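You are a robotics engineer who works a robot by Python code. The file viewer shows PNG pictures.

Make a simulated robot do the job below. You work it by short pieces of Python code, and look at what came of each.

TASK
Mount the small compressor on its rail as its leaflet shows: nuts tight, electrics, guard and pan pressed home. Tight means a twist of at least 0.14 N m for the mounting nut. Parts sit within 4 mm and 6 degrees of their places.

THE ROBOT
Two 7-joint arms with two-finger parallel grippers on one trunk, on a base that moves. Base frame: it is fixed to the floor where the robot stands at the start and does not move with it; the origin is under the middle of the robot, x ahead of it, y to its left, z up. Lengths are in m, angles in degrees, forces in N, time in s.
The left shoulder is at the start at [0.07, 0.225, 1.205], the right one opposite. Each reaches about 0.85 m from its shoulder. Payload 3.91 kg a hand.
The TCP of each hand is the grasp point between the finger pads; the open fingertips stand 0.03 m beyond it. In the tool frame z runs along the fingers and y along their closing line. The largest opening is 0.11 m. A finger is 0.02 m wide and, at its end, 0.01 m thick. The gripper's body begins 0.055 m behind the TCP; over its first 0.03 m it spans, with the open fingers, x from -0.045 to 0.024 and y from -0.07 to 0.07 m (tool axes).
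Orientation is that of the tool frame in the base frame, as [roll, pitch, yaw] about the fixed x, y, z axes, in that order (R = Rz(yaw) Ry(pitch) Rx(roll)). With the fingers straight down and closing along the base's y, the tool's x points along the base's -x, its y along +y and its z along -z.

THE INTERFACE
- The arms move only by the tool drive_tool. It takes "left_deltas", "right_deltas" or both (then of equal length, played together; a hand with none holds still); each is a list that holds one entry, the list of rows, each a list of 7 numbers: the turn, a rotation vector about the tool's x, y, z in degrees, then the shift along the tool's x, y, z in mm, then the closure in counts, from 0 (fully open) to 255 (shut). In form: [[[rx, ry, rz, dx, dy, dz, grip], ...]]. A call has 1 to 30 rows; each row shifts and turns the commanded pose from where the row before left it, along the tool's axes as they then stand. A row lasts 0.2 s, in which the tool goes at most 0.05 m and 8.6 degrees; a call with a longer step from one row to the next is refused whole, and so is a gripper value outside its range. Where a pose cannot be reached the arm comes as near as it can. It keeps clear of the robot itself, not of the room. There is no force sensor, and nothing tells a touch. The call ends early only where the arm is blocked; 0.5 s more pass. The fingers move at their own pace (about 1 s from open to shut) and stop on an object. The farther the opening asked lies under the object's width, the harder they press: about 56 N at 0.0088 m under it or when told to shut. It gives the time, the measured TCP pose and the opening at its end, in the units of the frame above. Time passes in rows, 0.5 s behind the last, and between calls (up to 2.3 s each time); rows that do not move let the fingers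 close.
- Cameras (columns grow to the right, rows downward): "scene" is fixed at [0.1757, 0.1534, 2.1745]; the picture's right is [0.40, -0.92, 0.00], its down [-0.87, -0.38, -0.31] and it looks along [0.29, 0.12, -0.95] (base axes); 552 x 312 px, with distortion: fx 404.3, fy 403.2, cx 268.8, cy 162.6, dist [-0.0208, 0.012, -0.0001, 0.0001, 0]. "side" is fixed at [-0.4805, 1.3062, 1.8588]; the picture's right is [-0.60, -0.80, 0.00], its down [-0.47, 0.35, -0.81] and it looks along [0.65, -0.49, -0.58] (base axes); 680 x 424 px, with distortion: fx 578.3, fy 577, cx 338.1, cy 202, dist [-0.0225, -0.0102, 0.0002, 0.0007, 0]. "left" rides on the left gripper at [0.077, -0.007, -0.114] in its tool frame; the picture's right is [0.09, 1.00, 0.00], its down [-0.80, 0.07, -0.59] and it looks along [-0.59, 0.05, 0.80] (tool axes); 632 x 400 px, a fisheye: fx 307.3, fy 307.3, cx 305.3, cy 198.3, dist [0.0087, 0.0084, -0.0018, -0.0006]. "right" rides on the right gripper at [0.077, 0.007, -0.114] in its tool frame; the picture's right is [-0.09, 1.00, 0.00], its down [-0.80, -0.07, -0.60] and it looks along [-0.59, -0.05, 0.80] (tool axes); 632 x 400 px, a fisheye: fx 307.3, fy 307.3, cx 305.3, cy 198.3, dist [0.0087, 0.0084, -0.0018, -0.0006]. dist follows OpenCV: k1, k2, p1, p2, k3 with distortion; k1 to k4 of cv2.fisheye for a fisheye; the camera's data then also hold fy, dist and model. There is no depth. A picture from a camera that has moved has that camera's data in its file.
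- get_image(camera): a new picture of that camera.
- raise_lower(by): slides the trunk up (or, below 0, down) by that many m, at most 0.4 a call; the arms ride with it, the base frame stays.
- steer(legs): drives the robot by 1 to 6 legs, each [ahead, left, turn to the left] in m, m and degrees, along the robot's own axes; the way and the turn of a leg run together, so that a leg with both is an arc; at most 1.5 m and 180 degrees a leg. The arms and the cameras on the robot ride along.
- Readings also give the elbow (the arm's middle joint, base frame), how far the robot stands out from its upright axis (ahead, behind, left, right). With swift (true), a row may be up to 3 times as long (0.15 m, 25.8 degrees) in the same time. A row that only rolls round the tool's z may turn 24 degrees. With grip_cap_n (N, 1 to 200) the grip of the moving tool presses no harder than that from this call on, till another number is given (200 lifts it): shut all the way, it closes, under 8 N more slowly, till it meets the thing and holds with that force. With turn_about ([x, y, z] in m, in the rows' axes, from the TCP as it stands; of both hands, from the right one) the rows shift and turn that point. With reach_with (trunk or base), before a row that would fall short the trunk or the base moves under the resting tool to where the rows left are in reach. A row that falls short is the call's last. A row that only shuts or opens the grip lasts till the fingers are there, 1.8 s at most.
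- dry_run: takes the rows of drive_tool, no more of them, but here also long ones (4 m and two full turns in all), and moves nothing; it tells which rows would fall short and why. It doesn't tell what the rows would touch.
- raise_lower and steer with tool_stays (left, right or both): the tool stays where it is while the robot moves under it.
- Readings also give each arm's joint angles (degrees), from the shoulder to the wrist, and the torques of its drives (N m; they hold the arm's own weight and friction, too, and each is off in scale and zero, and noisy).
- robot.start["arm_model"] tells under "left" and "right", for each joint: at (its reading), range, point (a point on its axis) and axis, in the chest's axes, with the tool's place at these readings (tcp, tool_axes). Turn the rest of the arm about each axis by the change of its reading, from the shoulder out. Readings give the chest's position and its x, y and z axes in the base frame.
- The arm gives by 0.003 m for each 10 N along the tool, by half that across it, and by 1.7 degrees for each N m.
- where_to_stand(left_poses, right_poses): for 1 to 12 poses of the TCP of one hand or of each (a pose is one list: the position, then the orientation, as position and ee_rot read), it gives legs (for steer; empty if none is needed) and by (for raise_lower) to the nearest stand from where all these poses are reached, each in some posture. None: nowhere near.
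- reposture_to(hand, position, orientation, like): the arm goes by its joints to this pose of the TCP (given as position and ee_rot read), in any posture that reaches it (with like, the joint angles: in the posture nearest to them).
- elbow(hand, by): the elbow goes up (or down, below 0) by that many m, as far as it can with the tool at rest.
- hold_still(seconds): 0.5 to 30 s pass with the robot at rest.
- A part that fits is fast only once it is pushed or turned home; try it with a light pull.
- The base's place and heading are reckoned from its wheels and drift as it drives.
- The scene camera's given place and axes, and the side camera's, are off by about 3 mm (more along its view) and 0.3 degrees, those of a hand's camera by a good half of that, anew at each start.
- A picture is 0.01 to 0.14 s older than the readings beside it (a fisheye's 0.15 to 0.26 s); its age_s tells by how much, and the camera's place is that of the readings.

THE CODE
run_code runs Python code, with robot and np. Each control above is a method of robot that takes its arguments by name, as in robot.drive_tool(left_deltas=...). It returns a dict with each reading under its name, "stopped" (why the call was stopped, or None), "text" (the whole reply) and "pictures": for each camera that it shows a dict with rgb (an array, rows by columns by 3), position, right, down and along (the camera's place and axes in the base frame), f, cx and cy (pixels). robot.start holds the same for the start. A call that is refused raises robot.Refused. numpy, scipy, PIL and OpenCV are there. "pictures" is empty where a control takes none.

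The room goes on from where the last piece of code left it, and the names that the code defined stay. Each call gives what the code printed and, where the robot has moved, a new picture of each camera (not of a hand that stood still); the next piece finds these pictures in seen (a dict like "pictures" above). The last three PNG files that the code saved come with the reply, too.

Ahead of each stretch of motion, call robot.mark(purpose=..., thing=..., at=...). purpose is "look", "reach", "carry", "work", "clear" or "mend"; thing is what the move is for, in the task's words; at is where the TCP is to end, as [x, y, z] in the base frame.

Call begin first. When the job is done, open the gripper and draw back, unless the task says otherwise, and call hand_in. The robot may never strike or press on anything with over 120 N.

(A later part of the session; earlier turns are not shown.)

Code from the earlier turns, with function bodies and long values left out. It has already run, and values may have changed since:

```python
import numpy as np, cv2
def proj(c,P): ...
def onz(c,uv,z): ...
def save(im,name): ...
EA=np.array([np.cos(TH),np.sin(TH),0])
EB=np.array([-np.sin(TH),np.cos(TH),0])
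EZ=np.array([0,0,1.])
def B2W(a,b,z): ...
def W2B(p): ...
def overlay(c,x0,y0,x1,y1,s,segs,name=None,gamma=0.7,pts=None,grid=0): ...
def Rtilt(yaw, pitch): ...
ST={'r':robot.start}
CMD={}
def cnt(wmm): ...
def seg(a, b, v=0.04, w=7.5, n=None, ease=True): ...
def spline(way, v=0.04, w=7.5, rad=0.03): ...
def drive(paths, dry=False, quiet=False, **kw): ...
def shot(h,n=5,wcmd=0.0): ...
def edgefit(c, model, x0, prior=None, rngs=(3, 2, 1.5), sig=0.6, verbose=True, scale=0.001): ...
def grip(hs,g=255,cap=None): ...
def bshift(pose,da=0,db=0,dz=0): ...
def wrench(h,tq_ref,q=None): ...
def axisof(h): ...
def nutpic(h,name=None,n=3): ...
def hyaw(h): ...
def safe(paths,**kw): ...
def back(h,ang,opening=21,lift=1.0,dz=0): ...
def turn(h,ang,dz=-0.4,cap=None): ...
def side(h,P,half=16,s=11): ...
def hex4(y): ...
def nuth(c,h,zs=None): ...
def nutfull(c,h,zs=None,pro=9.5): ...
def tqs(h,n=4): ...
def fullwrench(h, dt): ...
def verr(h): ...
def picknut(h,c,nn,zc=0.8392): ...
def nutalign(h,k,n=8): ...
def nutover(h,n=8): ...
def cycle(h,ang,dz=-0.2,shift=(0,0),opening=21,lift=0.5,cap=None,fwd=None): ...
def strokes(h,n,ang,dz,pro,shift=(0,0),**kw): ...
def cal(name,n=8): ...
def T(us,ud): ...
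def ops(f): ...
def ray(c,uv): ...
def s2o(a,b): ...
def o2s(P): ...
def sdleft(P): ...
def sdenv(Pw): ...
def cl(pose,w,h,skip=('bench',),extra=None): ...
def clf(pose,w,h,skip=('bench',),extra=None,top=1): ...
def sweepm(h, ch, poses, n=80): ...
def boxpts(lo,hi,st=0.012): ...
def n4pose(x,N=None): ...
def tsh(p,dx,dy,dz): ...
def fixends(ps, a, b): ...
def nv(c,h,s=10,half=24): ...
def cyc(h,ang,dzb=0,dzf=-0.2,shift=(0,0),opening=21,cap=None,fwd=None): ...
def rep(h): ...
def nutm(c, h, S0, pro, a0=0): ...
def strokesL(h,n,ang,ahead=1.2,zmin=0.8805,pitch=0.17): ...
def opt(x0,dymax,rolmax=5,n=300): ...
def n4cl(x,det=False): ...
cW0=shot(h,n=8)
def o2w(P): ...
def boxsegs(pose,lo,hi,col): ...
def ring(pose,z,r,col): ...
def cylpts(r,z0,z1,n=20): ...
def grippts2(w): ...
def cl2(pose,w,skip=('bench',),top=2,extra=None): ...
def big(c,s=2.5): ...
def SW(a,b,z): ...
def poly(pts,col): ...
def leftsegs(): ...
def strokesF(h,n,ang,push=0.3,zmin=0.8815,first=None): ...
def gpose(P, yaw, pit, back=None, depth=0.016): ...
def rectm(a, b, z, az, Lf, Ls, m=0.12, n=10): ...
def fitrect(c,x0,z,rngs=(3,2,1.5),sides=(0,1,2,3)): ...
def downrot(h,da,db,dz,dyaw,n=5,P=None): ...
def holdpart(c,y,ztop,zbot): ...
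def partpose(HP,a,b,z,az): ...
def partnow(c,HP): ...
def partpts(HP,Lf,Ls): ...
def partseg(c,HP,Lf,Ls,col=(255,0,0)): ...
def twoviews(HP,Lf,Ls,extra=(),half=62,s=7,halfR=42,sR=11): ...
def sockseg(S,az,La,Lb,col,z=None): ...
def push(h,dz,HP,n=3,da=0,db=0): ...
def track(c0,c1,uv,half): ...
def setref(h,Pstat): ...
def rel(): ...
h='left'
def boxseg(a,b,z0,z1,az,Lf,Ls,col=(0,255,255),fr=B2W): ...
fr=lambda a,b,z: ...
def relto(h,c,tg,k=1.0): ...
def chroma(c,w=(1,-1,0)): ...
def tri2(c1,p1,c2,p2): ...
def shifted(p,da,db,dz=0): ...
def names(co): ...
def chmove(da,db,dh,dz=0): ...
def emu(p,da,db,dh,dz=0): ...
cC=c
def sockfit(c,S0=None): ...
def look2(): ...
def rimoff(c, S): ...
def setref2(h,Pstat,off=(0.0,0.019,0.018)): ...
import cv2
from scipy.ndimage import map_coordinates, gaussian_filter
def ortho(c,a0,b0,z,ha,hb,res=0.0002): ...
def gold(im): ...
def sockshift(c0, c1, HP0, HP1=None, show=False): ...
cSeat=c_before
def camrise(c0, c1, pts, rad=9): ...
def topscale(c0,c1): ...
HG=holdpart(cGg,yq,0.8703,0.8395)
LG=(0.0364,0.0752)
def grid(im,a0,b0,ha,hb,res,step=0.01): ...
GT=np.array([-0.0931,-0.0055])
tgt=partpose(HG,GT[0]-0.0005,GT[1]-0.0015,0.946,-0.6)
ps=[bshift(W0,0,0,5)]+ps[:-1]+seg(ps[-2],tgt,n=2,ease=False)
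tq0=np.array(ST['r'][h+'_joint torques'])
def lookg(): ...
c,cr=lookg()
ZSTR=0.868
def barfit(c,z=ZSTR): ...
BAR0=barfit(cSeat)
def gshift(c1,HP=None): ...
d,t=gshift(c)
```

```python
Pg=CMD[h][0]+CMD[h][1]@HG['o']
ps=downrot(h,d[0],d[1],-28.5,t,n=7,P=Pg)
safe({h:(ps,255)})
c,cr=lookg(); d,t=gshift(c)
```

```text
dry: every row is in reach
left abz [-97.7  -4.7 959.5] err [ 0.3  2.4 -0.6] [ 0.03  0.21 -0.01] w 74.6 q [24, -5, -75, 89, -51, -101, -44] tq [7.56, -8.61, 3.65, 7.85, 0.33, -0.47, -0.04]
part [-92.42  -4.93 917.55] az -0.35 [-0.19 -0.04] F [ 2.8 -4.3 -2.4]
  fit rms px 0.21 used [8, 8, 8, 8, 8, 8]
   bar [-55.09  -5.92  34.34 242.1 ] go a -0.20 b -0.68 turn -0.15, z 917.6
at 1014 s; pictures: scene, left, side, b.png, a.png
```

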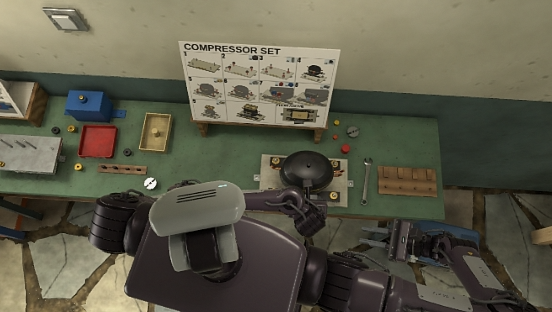

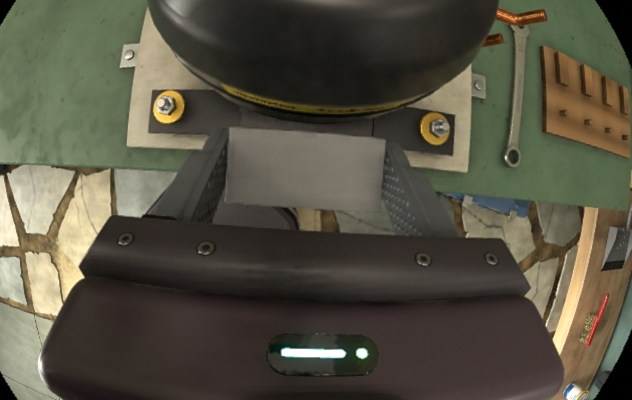

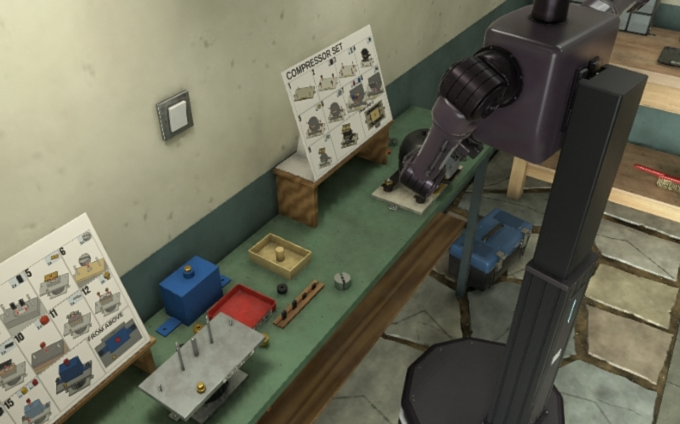

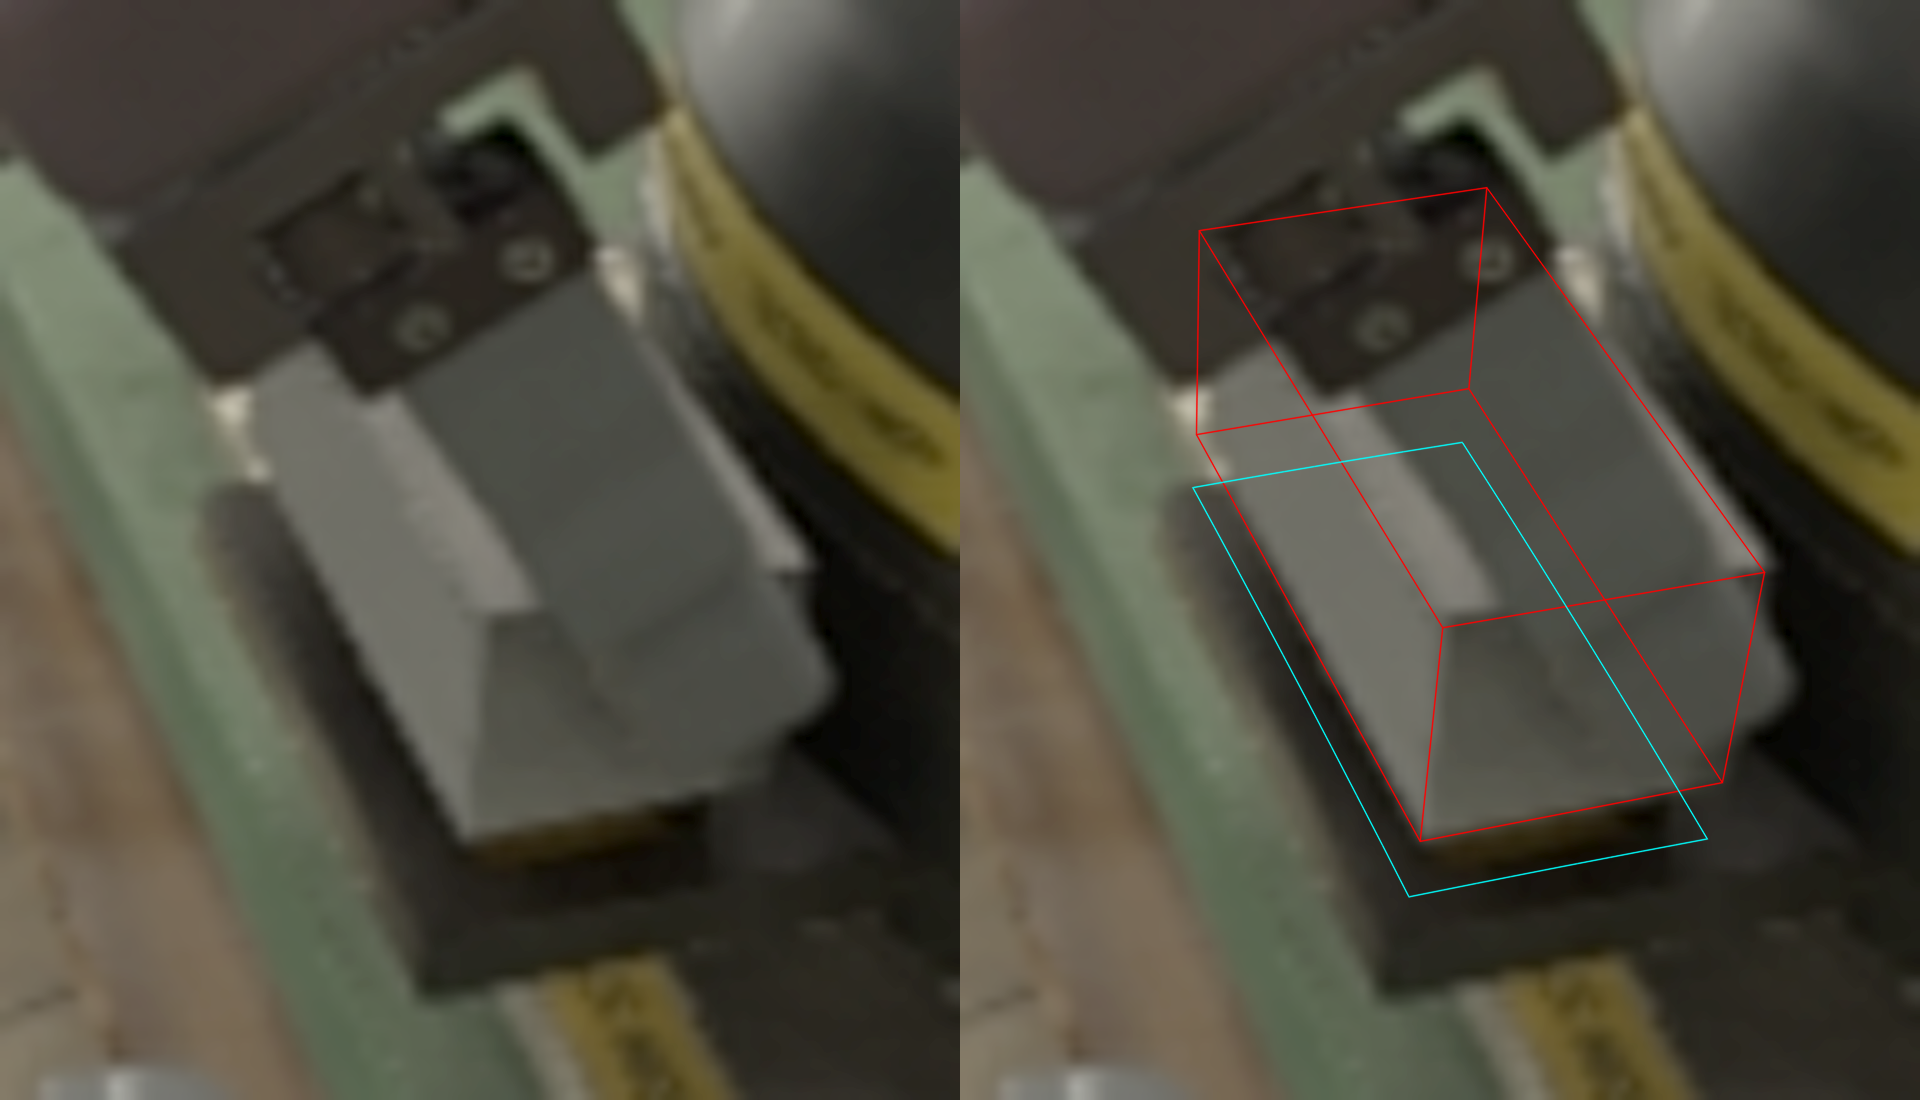

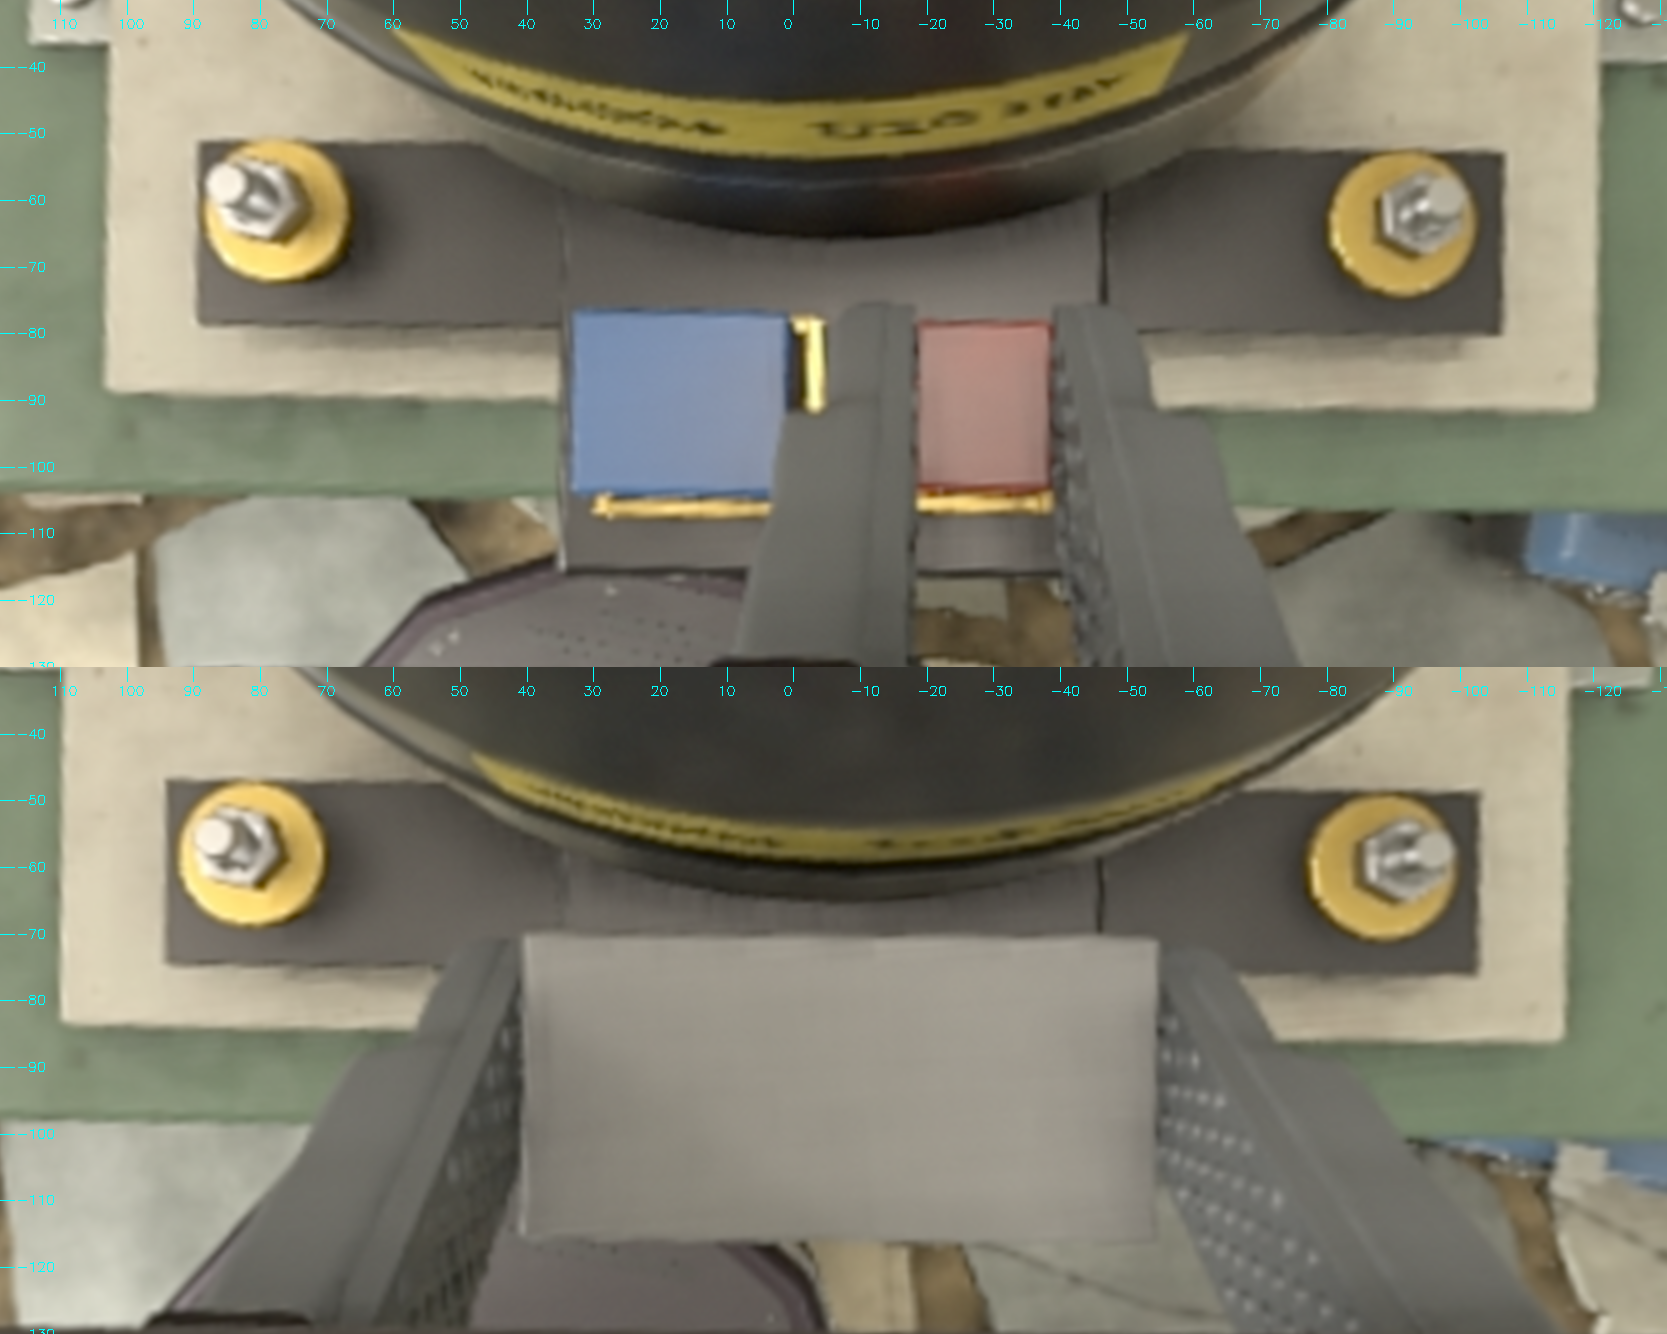

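```python
tq0=np.array(ST['r'][h+'_joint torques']); crr=setref2(h,(-0.116,-0.047,0.9095),off=(0.0,0.055,-0.025))
robot.mark(purpose='work',thing='guard',at=bshift(CMD[h],0,-0.4,-8.5)[0].round(4).tolist())
safe({h:(downrot(h,-0.1,-0.4,-7.0,0,n=4),255)})
c=shot(h,n=8); print(partnow(c,HG),wrench(h,tq0).round(1)); rel(); d,t=gshift(c)
```

```text
dry: every row is in reach
left abz [-98.8  -4.7 953.2] err [-0.8  2.8  0.1] [-0.32  0.21  0.08] w 74.6 q [25, -4, -76, 88, -50, -100, -43] tq [6.92, -7.67, 3.49, 7.74, 0.32, -0.4, -0.03]
(array([-0.09344266, -0.00517791,  0.9100086 ]), np.float64(-0.4744631510544899), array([-0.26542109,  0.16175785])) [-0.8  2.2 -0.1]
      finger moved a 0.84 z -4.49  (0.94 0.87)
  fit rms px 0.18 used [8, 8, 8, 8, 8, 8]
   bar [-55.55  -6.    34.3  241.76] go a 0.37 b -0.45 turn -0.12, z 910.0
at 1016 s; pictures: scene, left, side
```

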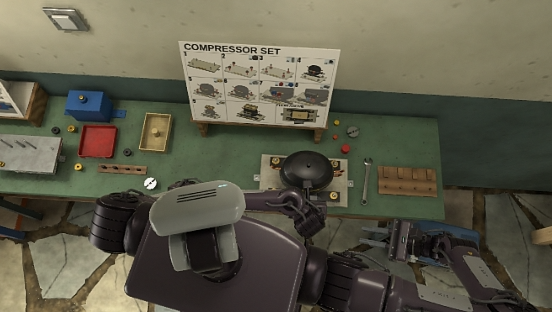

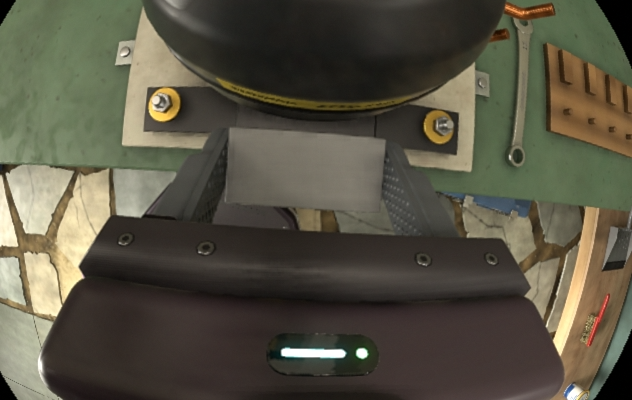

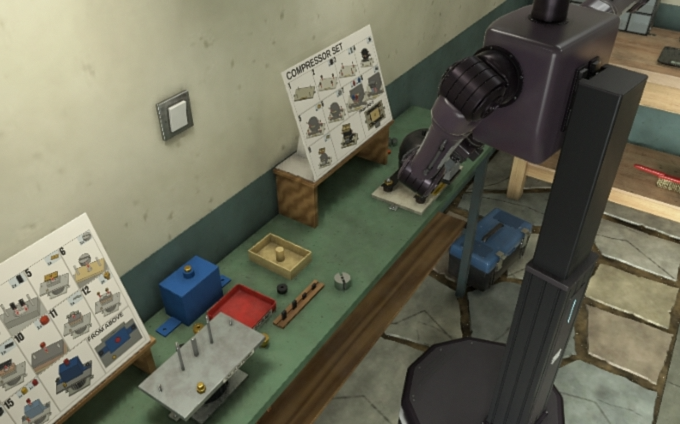

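```python
c=push(h,-4.5,HG,n=3); rel(); c,cr=lookg(); d,t=gshift(c)
```

```text
dry: every row is in reach
left abz [-98.4  -6.  951.9] err [-0.3  1.5  3.3] [-0.07  0.21  0.16] w 74.6 q [25, -5, -76, 87, -50, -100, -43] tq [5.23, -5.32, 1.99, 5.76, 0.19, 0.19, 0.12]
    part [-93.3  -6.  909.4] aim z 906.0 az -0.5 tilt [-0.2 -0. ] F [-1.5  2.7 -6.7]
      finger moved a 1.83 z -6.84  (0.91 0.83)
part [-93.35  -5.97 909.35] az -0.52 [-0.18 -0.05] F [-1.5  2.7 -6.7]
  fit rms px 0.19 used [8, 8, 8, 8, 8, 8]
   bar [-55.89  -6.62  34.56 243.68] go a -0.07 b -0.23 turn -0.14, z 909.4
at 1016 s; pictures: scene, side, b.png, a.png
```

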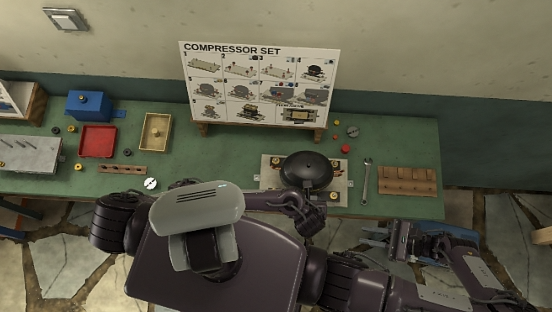

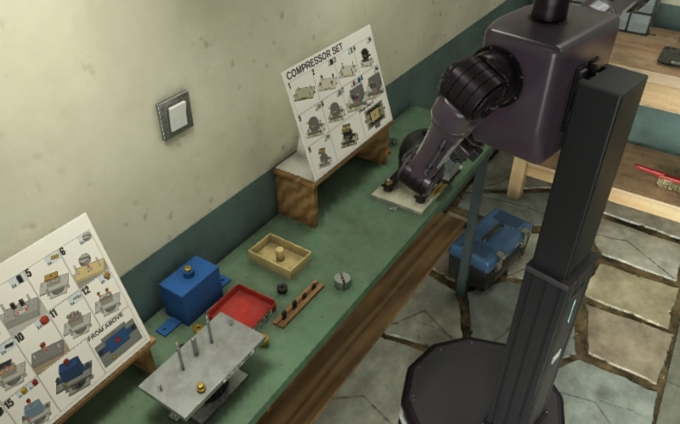

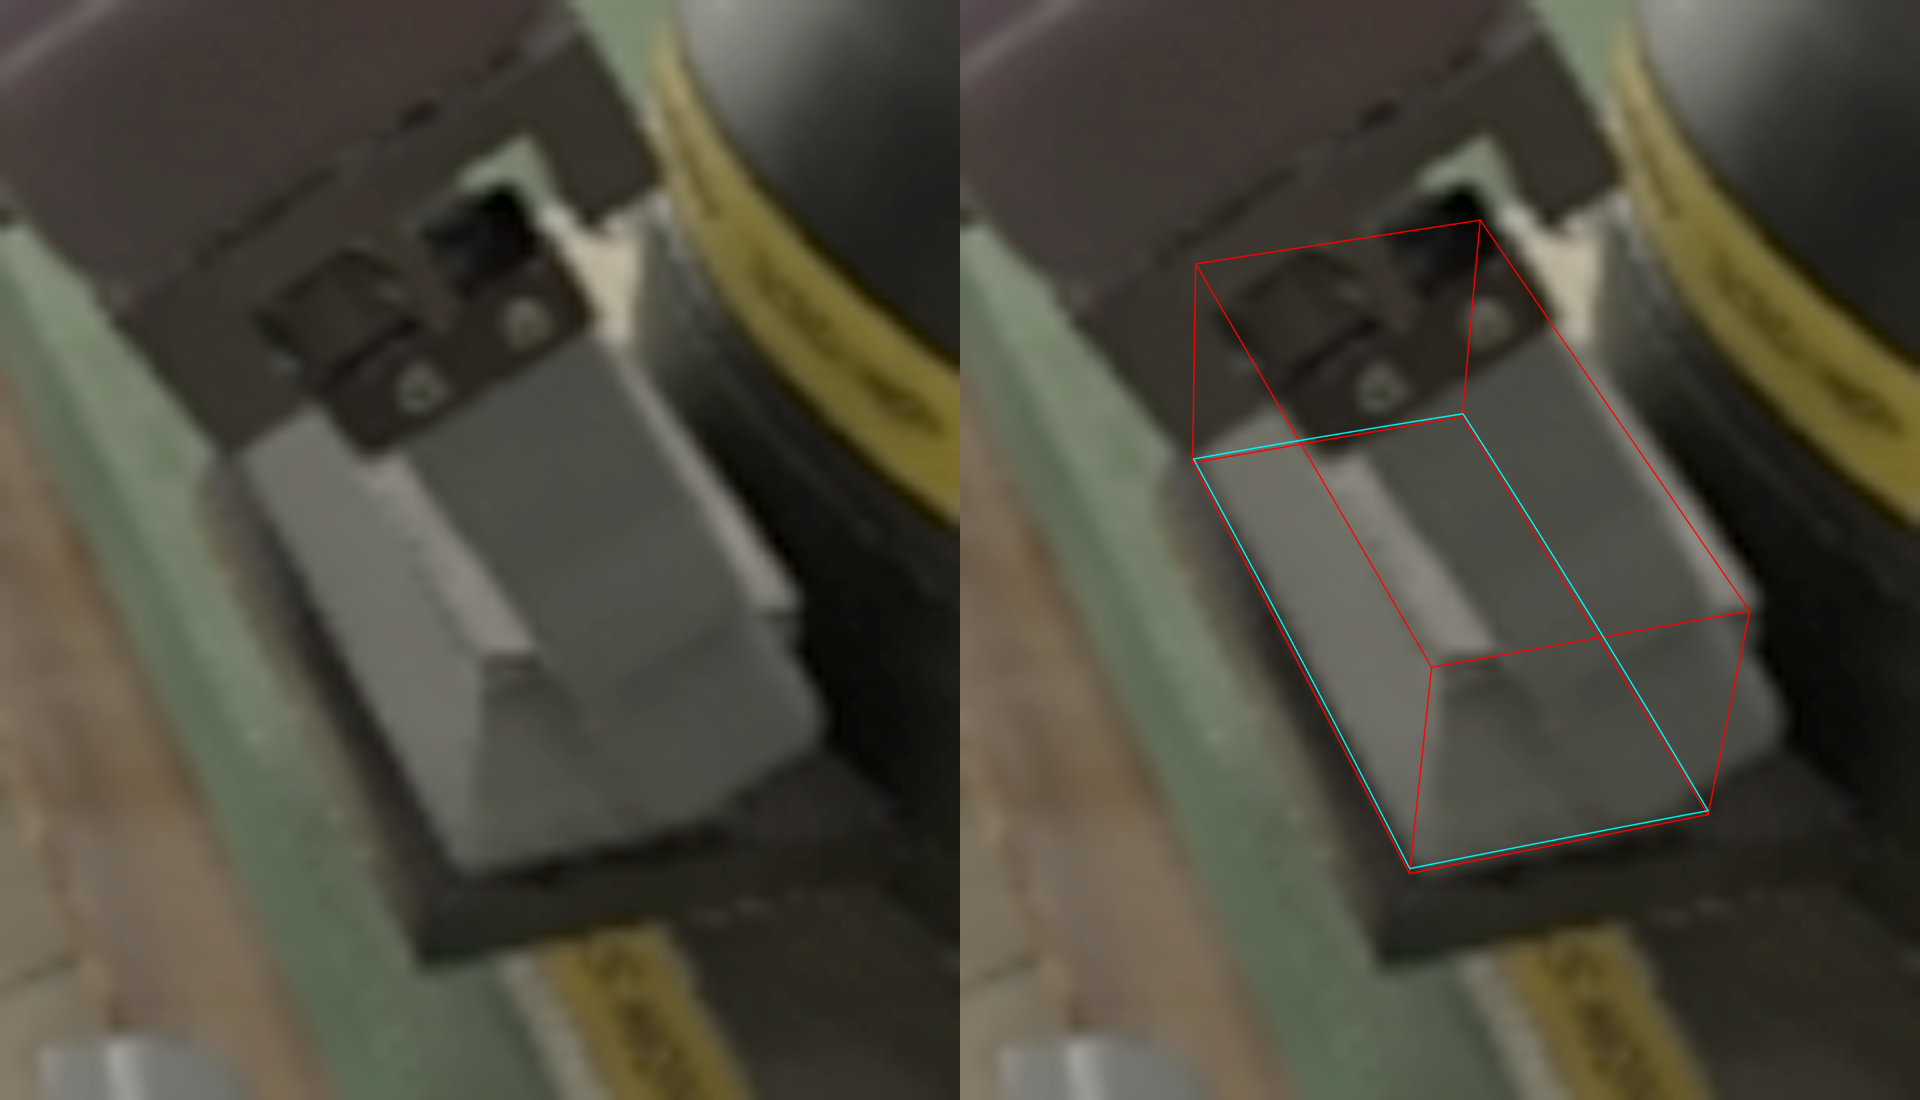

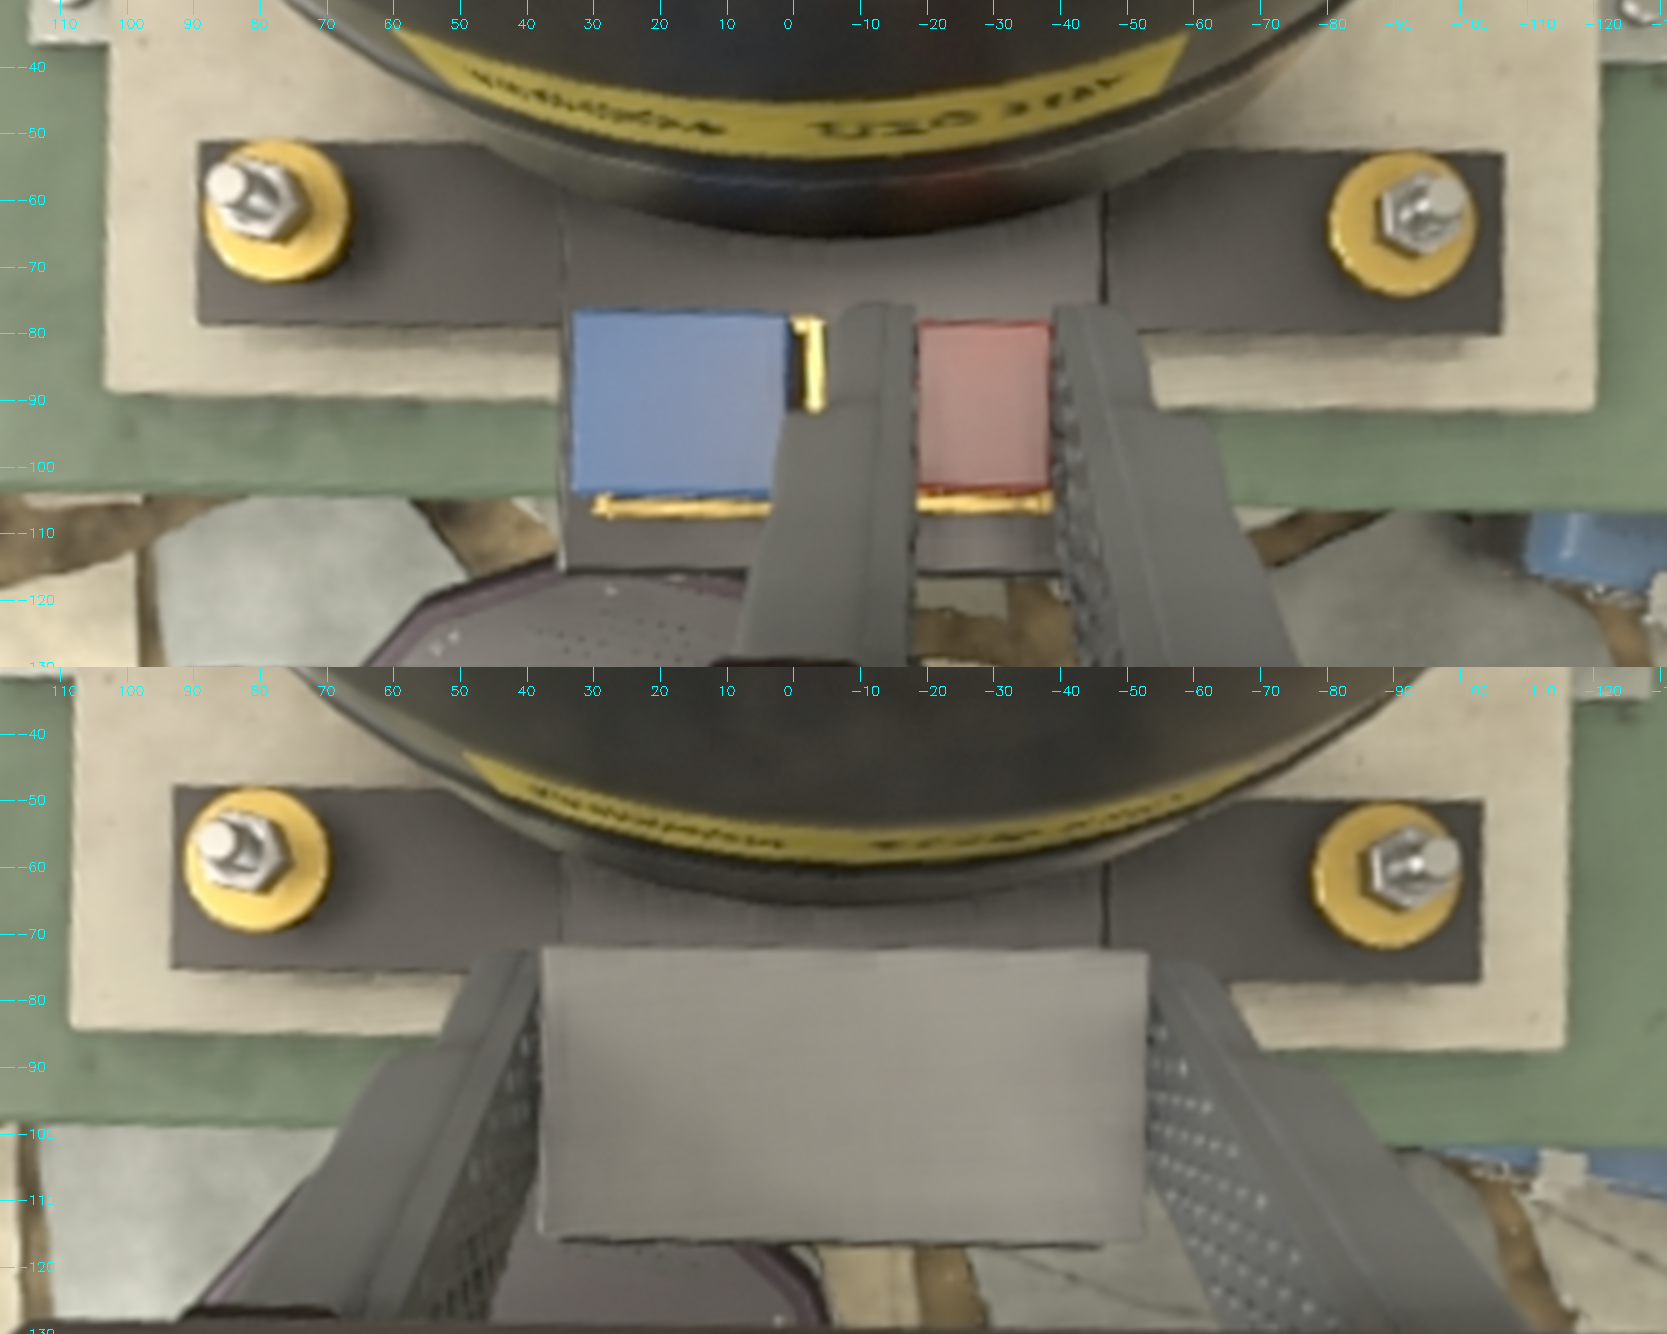

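```python
c=push(h,-11,HG,n=4); rel(); c=shot(h,n=8); d,t=gshift(c); y6=fitrect(c,[*partnow(c,HG)[0][:2],-0.5,0.0364,0.075],partnow(c,HG)[0][2]+HG['H'])
```

```text
dry: every row is in reach
left abz [-98.7  -6.1 951.4] err [-0.7  1.4 13.8] [-0.12  1.11  0.08] w 74.6 q [26, -5, -77, 87, -50, -99, -42] tq [-0.55, -0.89, -0.98, -1.79, 0.15, 3.16, 0.21]
    part [-91.9  -6.4 908.5] aim z 895.0 az -0.4 tilt [-1.   0.1] F [  0.2  -8.9 -36. ]
      finger moved a 1.64 z -6.22  (0.91 0.84)
  fit rms px 0.16 used [8, 8, 8, 8, 8, 8]
   bar [-54.26  -7.09  34.58 243.26] go a 0.10 b -0.31 turn -0.14, z 908.5
  fit rms px 0.28 used [10, 10, 10, 9]
rect [-92.59  -6.13] az -0.35 size 35.86 x 74.88
at 1017 s; pictures: scene, side
```

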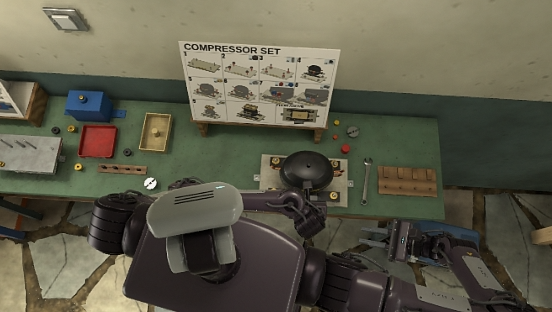

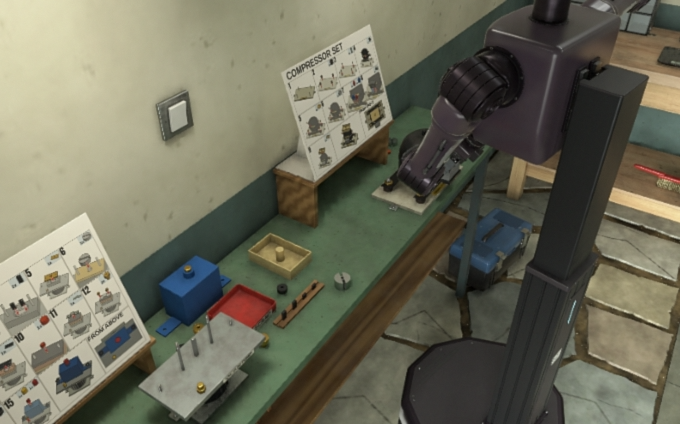

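```python
c=push(h,12.6,HG,n=4); rel()
c_before=shot(h,n=10); cr0=shot('right',n=10); gshift(c_before)
safe({h:([CMD[h]]*4+[bshift(CMD[h],0,0,4.2*(i+1)/6) for i in range(6)],255)},grip_cap_n=1.0)
c=shot(h,n=10); print(partnow(c,HG),wrench(h,tq0).round(1)); rel(); gshift(c)
for cc in (c_before,c): fitrect(cc,[*partnow(cc,HG)[0][:2],-0.5,0.0364,0.075],partnow(cc,HG)[0][2]+HG['H'])
cr=shot('right',n=10); u,v=proj(cr,B2W(-0.0935,-0.035,0.92))[0]; bx=(int(u)-30,int(v)-30,int(u)+28,int(v)+26); save(np.hstack([overlay(cr0,*bx,16,[],gamma=0.6),overlay(cr,*bx,16,[],gamma=0.6)]),'b.png')
```

```text
dry: every row is in reach
left abz [-98.5  -6.2 951.6] err [-0.5  1.3  1.4] [-0.02  1.01  0.08] w 74.6 q [25, -4, -77, 87, -50, -100, -43] tq [5.97, -6.83, 3.6, 7.15, 0.22, -0.04, 0.02]
    part [-92.5  -5.8 909.8] aim z 907.6 az -0.4 tilt [-0.9 -0. ] F [-1.   2.3 -2.4]
      finger moved a 1.52 z -6.20  (0.90 0.84)
  fit rms px 0.17 used [8, 8, 8, 8, 8, 8]
   bar [-55.17  -6.03  34.72 244.76] go a -0.22 b 0.07 turn -0.19, z 909.8
dry: every row is in reach
left abz [-98.3  -5.9 952.2] err [-0.3  1.5 -2.2] [-0.06 -0.29  0.34] w 74.9 q [24, -4, -76, 88, -50, -100, -44] tq [7.61, -8.6, 4.55, 8.75, 0.21, -1.39, -0.05]
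(array([-0.09323066, -0.00576783,  0.90968737]), np.float64(-0.59945870213132), array([ 0.26233143, -0.15178777])) [-1.   4.5  5.2]
      finger moved a 1.06 z -6.55  (0.92 0.81)
  fit rms px 0.18 used [8, 8, 8, 8, 8, 8]
   bar [-55.47  -6.44  34.51 243.58] go a 0.23 b -0.26 turn -0.05, z 909.7
  fit rms px 0.25 used [10, 10, 10, 10]
rect [-93.13  -5.5 ] az -0.30 size 36.03 x 74.92
  fit rms px 0.3 used [10, 10, 10, 10]
rect [-93.19  -5.63] az -0.46 size 35.65 x 74.66
at 1022 s; pictures: scene, side, b.png
```

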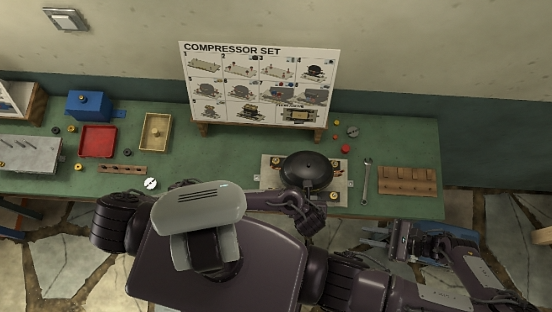

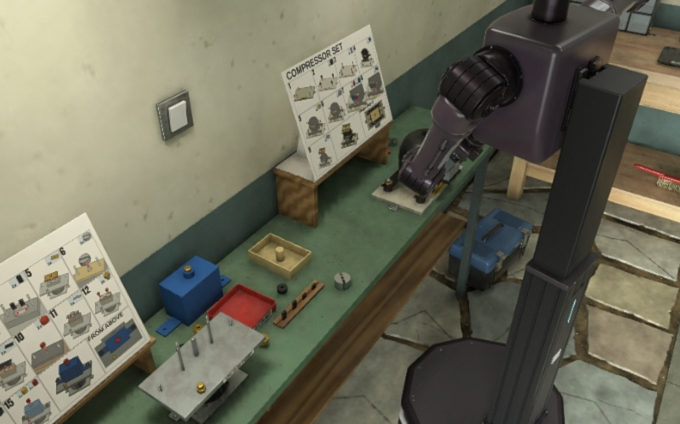

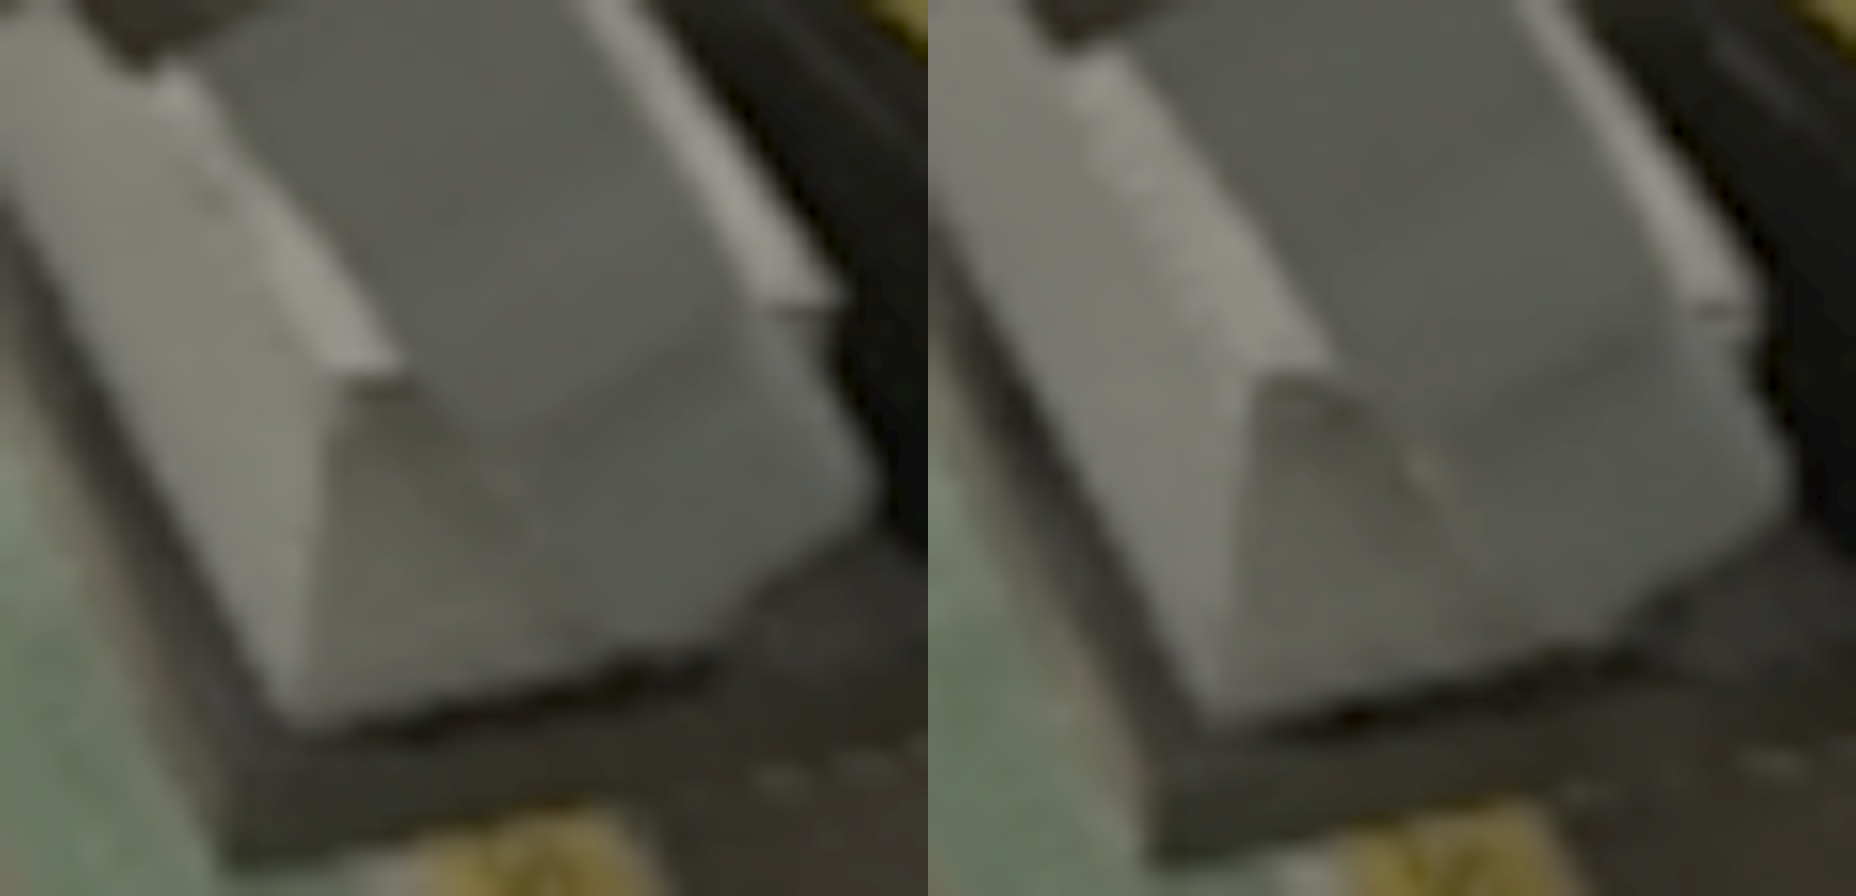

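```python
yp=edgefit(cC,lambda y:[rectm(y[0],y[1],0.872,y[2]*10,y[3],y[4],m=0.15)[i][sl] for i,sl in((0,slice(7,None)),(1,slice(None)),(2,slice(None)),(3,slice(0,8)))],[0.1456,0.5185,np.radians(-1.3)/10,0.140,0.090],rngs=(4,2,1.5)); yp=np.array(yp); yp[2]=np.degrees(yp[2]*10); print(yp)
kn=W2B(onz(cC,(36+477/8,395/8),0.880)); print('knob top at z 880',kn,'at 885',W2B(onz(cC,(36+477/8,395/8),0.885)))
sg=boxseg(yp[0],yp[1],0.8395,0.872,yp[2],yp[3],yp[4]); th=np.linspace(0,2*np.pi,30)
for z in(0.843,0.880): sg.append((np.array([B2W(yp[0]+0.009*np.cos(t),yp[1]+0.009*np.sin(t),z) for t in th]),(255,0,0)))
save(overlay(cC,36,0,186,135,8,sg,gamma=0.8),'a.png')
u,v=proj(cW0,B2W(yp[0],yp[1],0.86))[0]; save(overlay(cW0,int(u)-100,int(v)-70,int(u)+100,int(v)+50,6,sg,gamma=0.8),'b.png')
```

```text
fit rms px 0.1 used [0, 10, 10, 8]
[ 0.13930701  0.51540968 -2.25665832  0.12588945  0.08630705]
knob top at z 880 [0.14421382 0.5149324  0.88      ] at 885 [0.14124348 0.51116311 0.885     ]
at 1022 s; pictures: a.png, b.png
```

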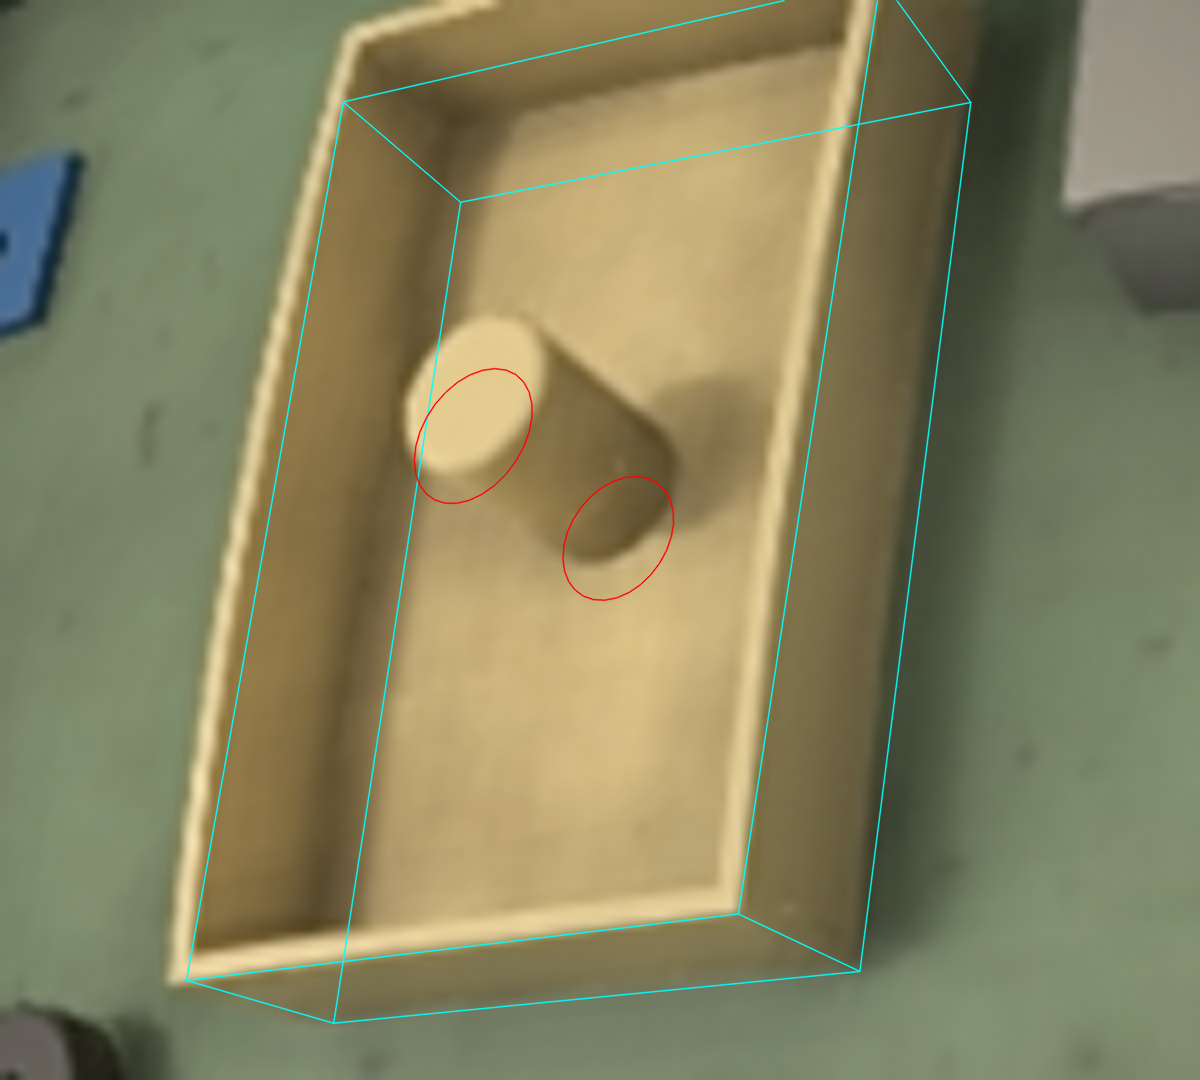

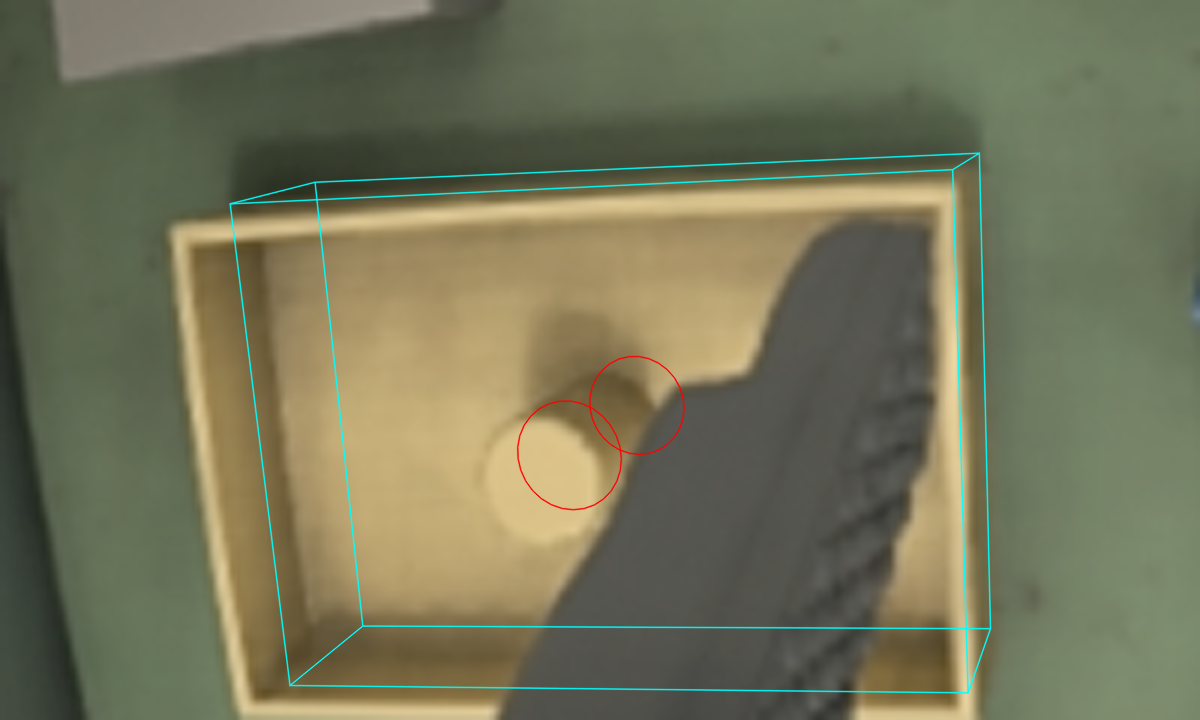

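```python
PKn=np.array([0.1448,0.5165,0.880]); PPi=-15
phov=gpose([PKn[0],PKn[1],PKn[2]+0.038],178,PPi,back=0.006,depth=0.020)
robot.mark(purpose='clear',thing='guard',at=bshift(CMD[h],-6,0,36)[0].round(4).tolist())
grip([h],cnt(83),cap=200)
W0=CMD[h]; W1=bshift(W0,-6,0,40)
way=[bshift(W0,0,0,8),W1,(B2W(-0.095,0.13,1.0),Rtilt(179,-28)),(B2W(0.06,0.44,0.975),Rtilt(178,-18)),bshift(phov,-16,-14,8),phov]
ps=[way[0]]+spline(way,v=0.04,rad=0.018); ps=ps[:-1]+seg(ps[-2],phov,n=2,ease=False)
ws=np.clip(83-(np.arange(len(ps))-3)*8,38,83)
for p,w in zip(ps,ws): print((W2B(p[0])*1000).round(),w,cl2(p,w/1000,top=2))
r=drive({h:(ps,[cnt(w) for w in ws])},dry=True,quiet=True)
```

```text
left abz [-98.8  -4.6 953.4] err [-0.8  2.9 -1. ] [-0.27  0.11  0.16] w 83.1 q [24, -4, -76, 88, -50, -100, -43] tq [7.63, -8.66, 3.88, 7.56, 0.29, -0.49, -0.05]
[-98.  -7. 962.] 83 [(15.9, 'shell', 'tip'), (16.6, 'shelf', 'tip')]
[-102.   -7.  983.] 83 [(20.5, 'shell', 'tip'), (36.4, 'shelf', 'tip')]
[-102.   22.  996.] 83 [(16.2, 'shell', 'tip'), (49.1, 'shelf', 'tip')]
[-100.   61.  997.] 83 [(15.4, 'shell', 'tip'), (50.6, 'shelf', 'tip')]
[-97. 101. 999.] 75 [(28.8, 'shell', 'tip'), (58.2, 'shelf', 'tip')]
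[-90. 139. 999.] 67 [(51.1, 'shell', 'tip'), (65.8, 'tubes', 'tip')]
[-73. 175. 996.] 59 [(56.6, 'tubes', 'tip'), (75.0, 'shell', 'tip')]
[-55. 210. 994.] 51 [(74.3, 'tubes', 'tip'), (99.6, 'studs', 'tip')]
[-37. 245. 991.] 43 [(103.9, 'tubes', 'finger'), (129.5, 'plate', 'tip')]
[-20. 280. 988.] 38 [(124.0, 'stand', 'tip'), (133.9, 'leaflet', 'cam')]
[ -2. 316. 985.] 38 [(107.5, 'stand', 'tip'), (113.0, 'leaflet', 'cam')]
[ 15. 351. 982.] 38 [(91.9, 'stand', 'tip'), (92.6, 'leaflet', 'cam')]
[ 33. 386. 979.] 38 [(72.7, 'leaflet', 'cam'), (78.0, 'stand', 'tip')]
[ 51. 421. 977.] 38 [(63.9, 'stand', 'finger'), (65.9, 'leaflet', 'cam')]
[ 73. 452. 968.] 38 [(57.1, 'stand', 'body'), (63.1, 'pan0', 'tip')]
[ 99. 477. 953.] 38 [(48.0, 'pan0', 'tip'), (51.9, 'stand', 'body')]
[126. 503. 937.] 38 [(26.7, 'pan0', 'tip'), (73.0, 'stand', 'body')]
[133. 510. 933.] 38 [(21.9, 'pan0', 'tip'), (71.9, 'wall', 'cam')]
[141. 517. 930.] 38 [(18.9, 'pan0', 'tip'), (64.4, 'wall', 'cam')]
dry: left hand would fall short: row 14, 15 (row 14: the arm would meet the robot's body; short by 0.016 m and 0.0 degrees; another posture of the arm reaches the last pose; with reach_with the robot looks for a place from which the rows are in reach)
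at 1023 s; pictures: scene, left, side
```

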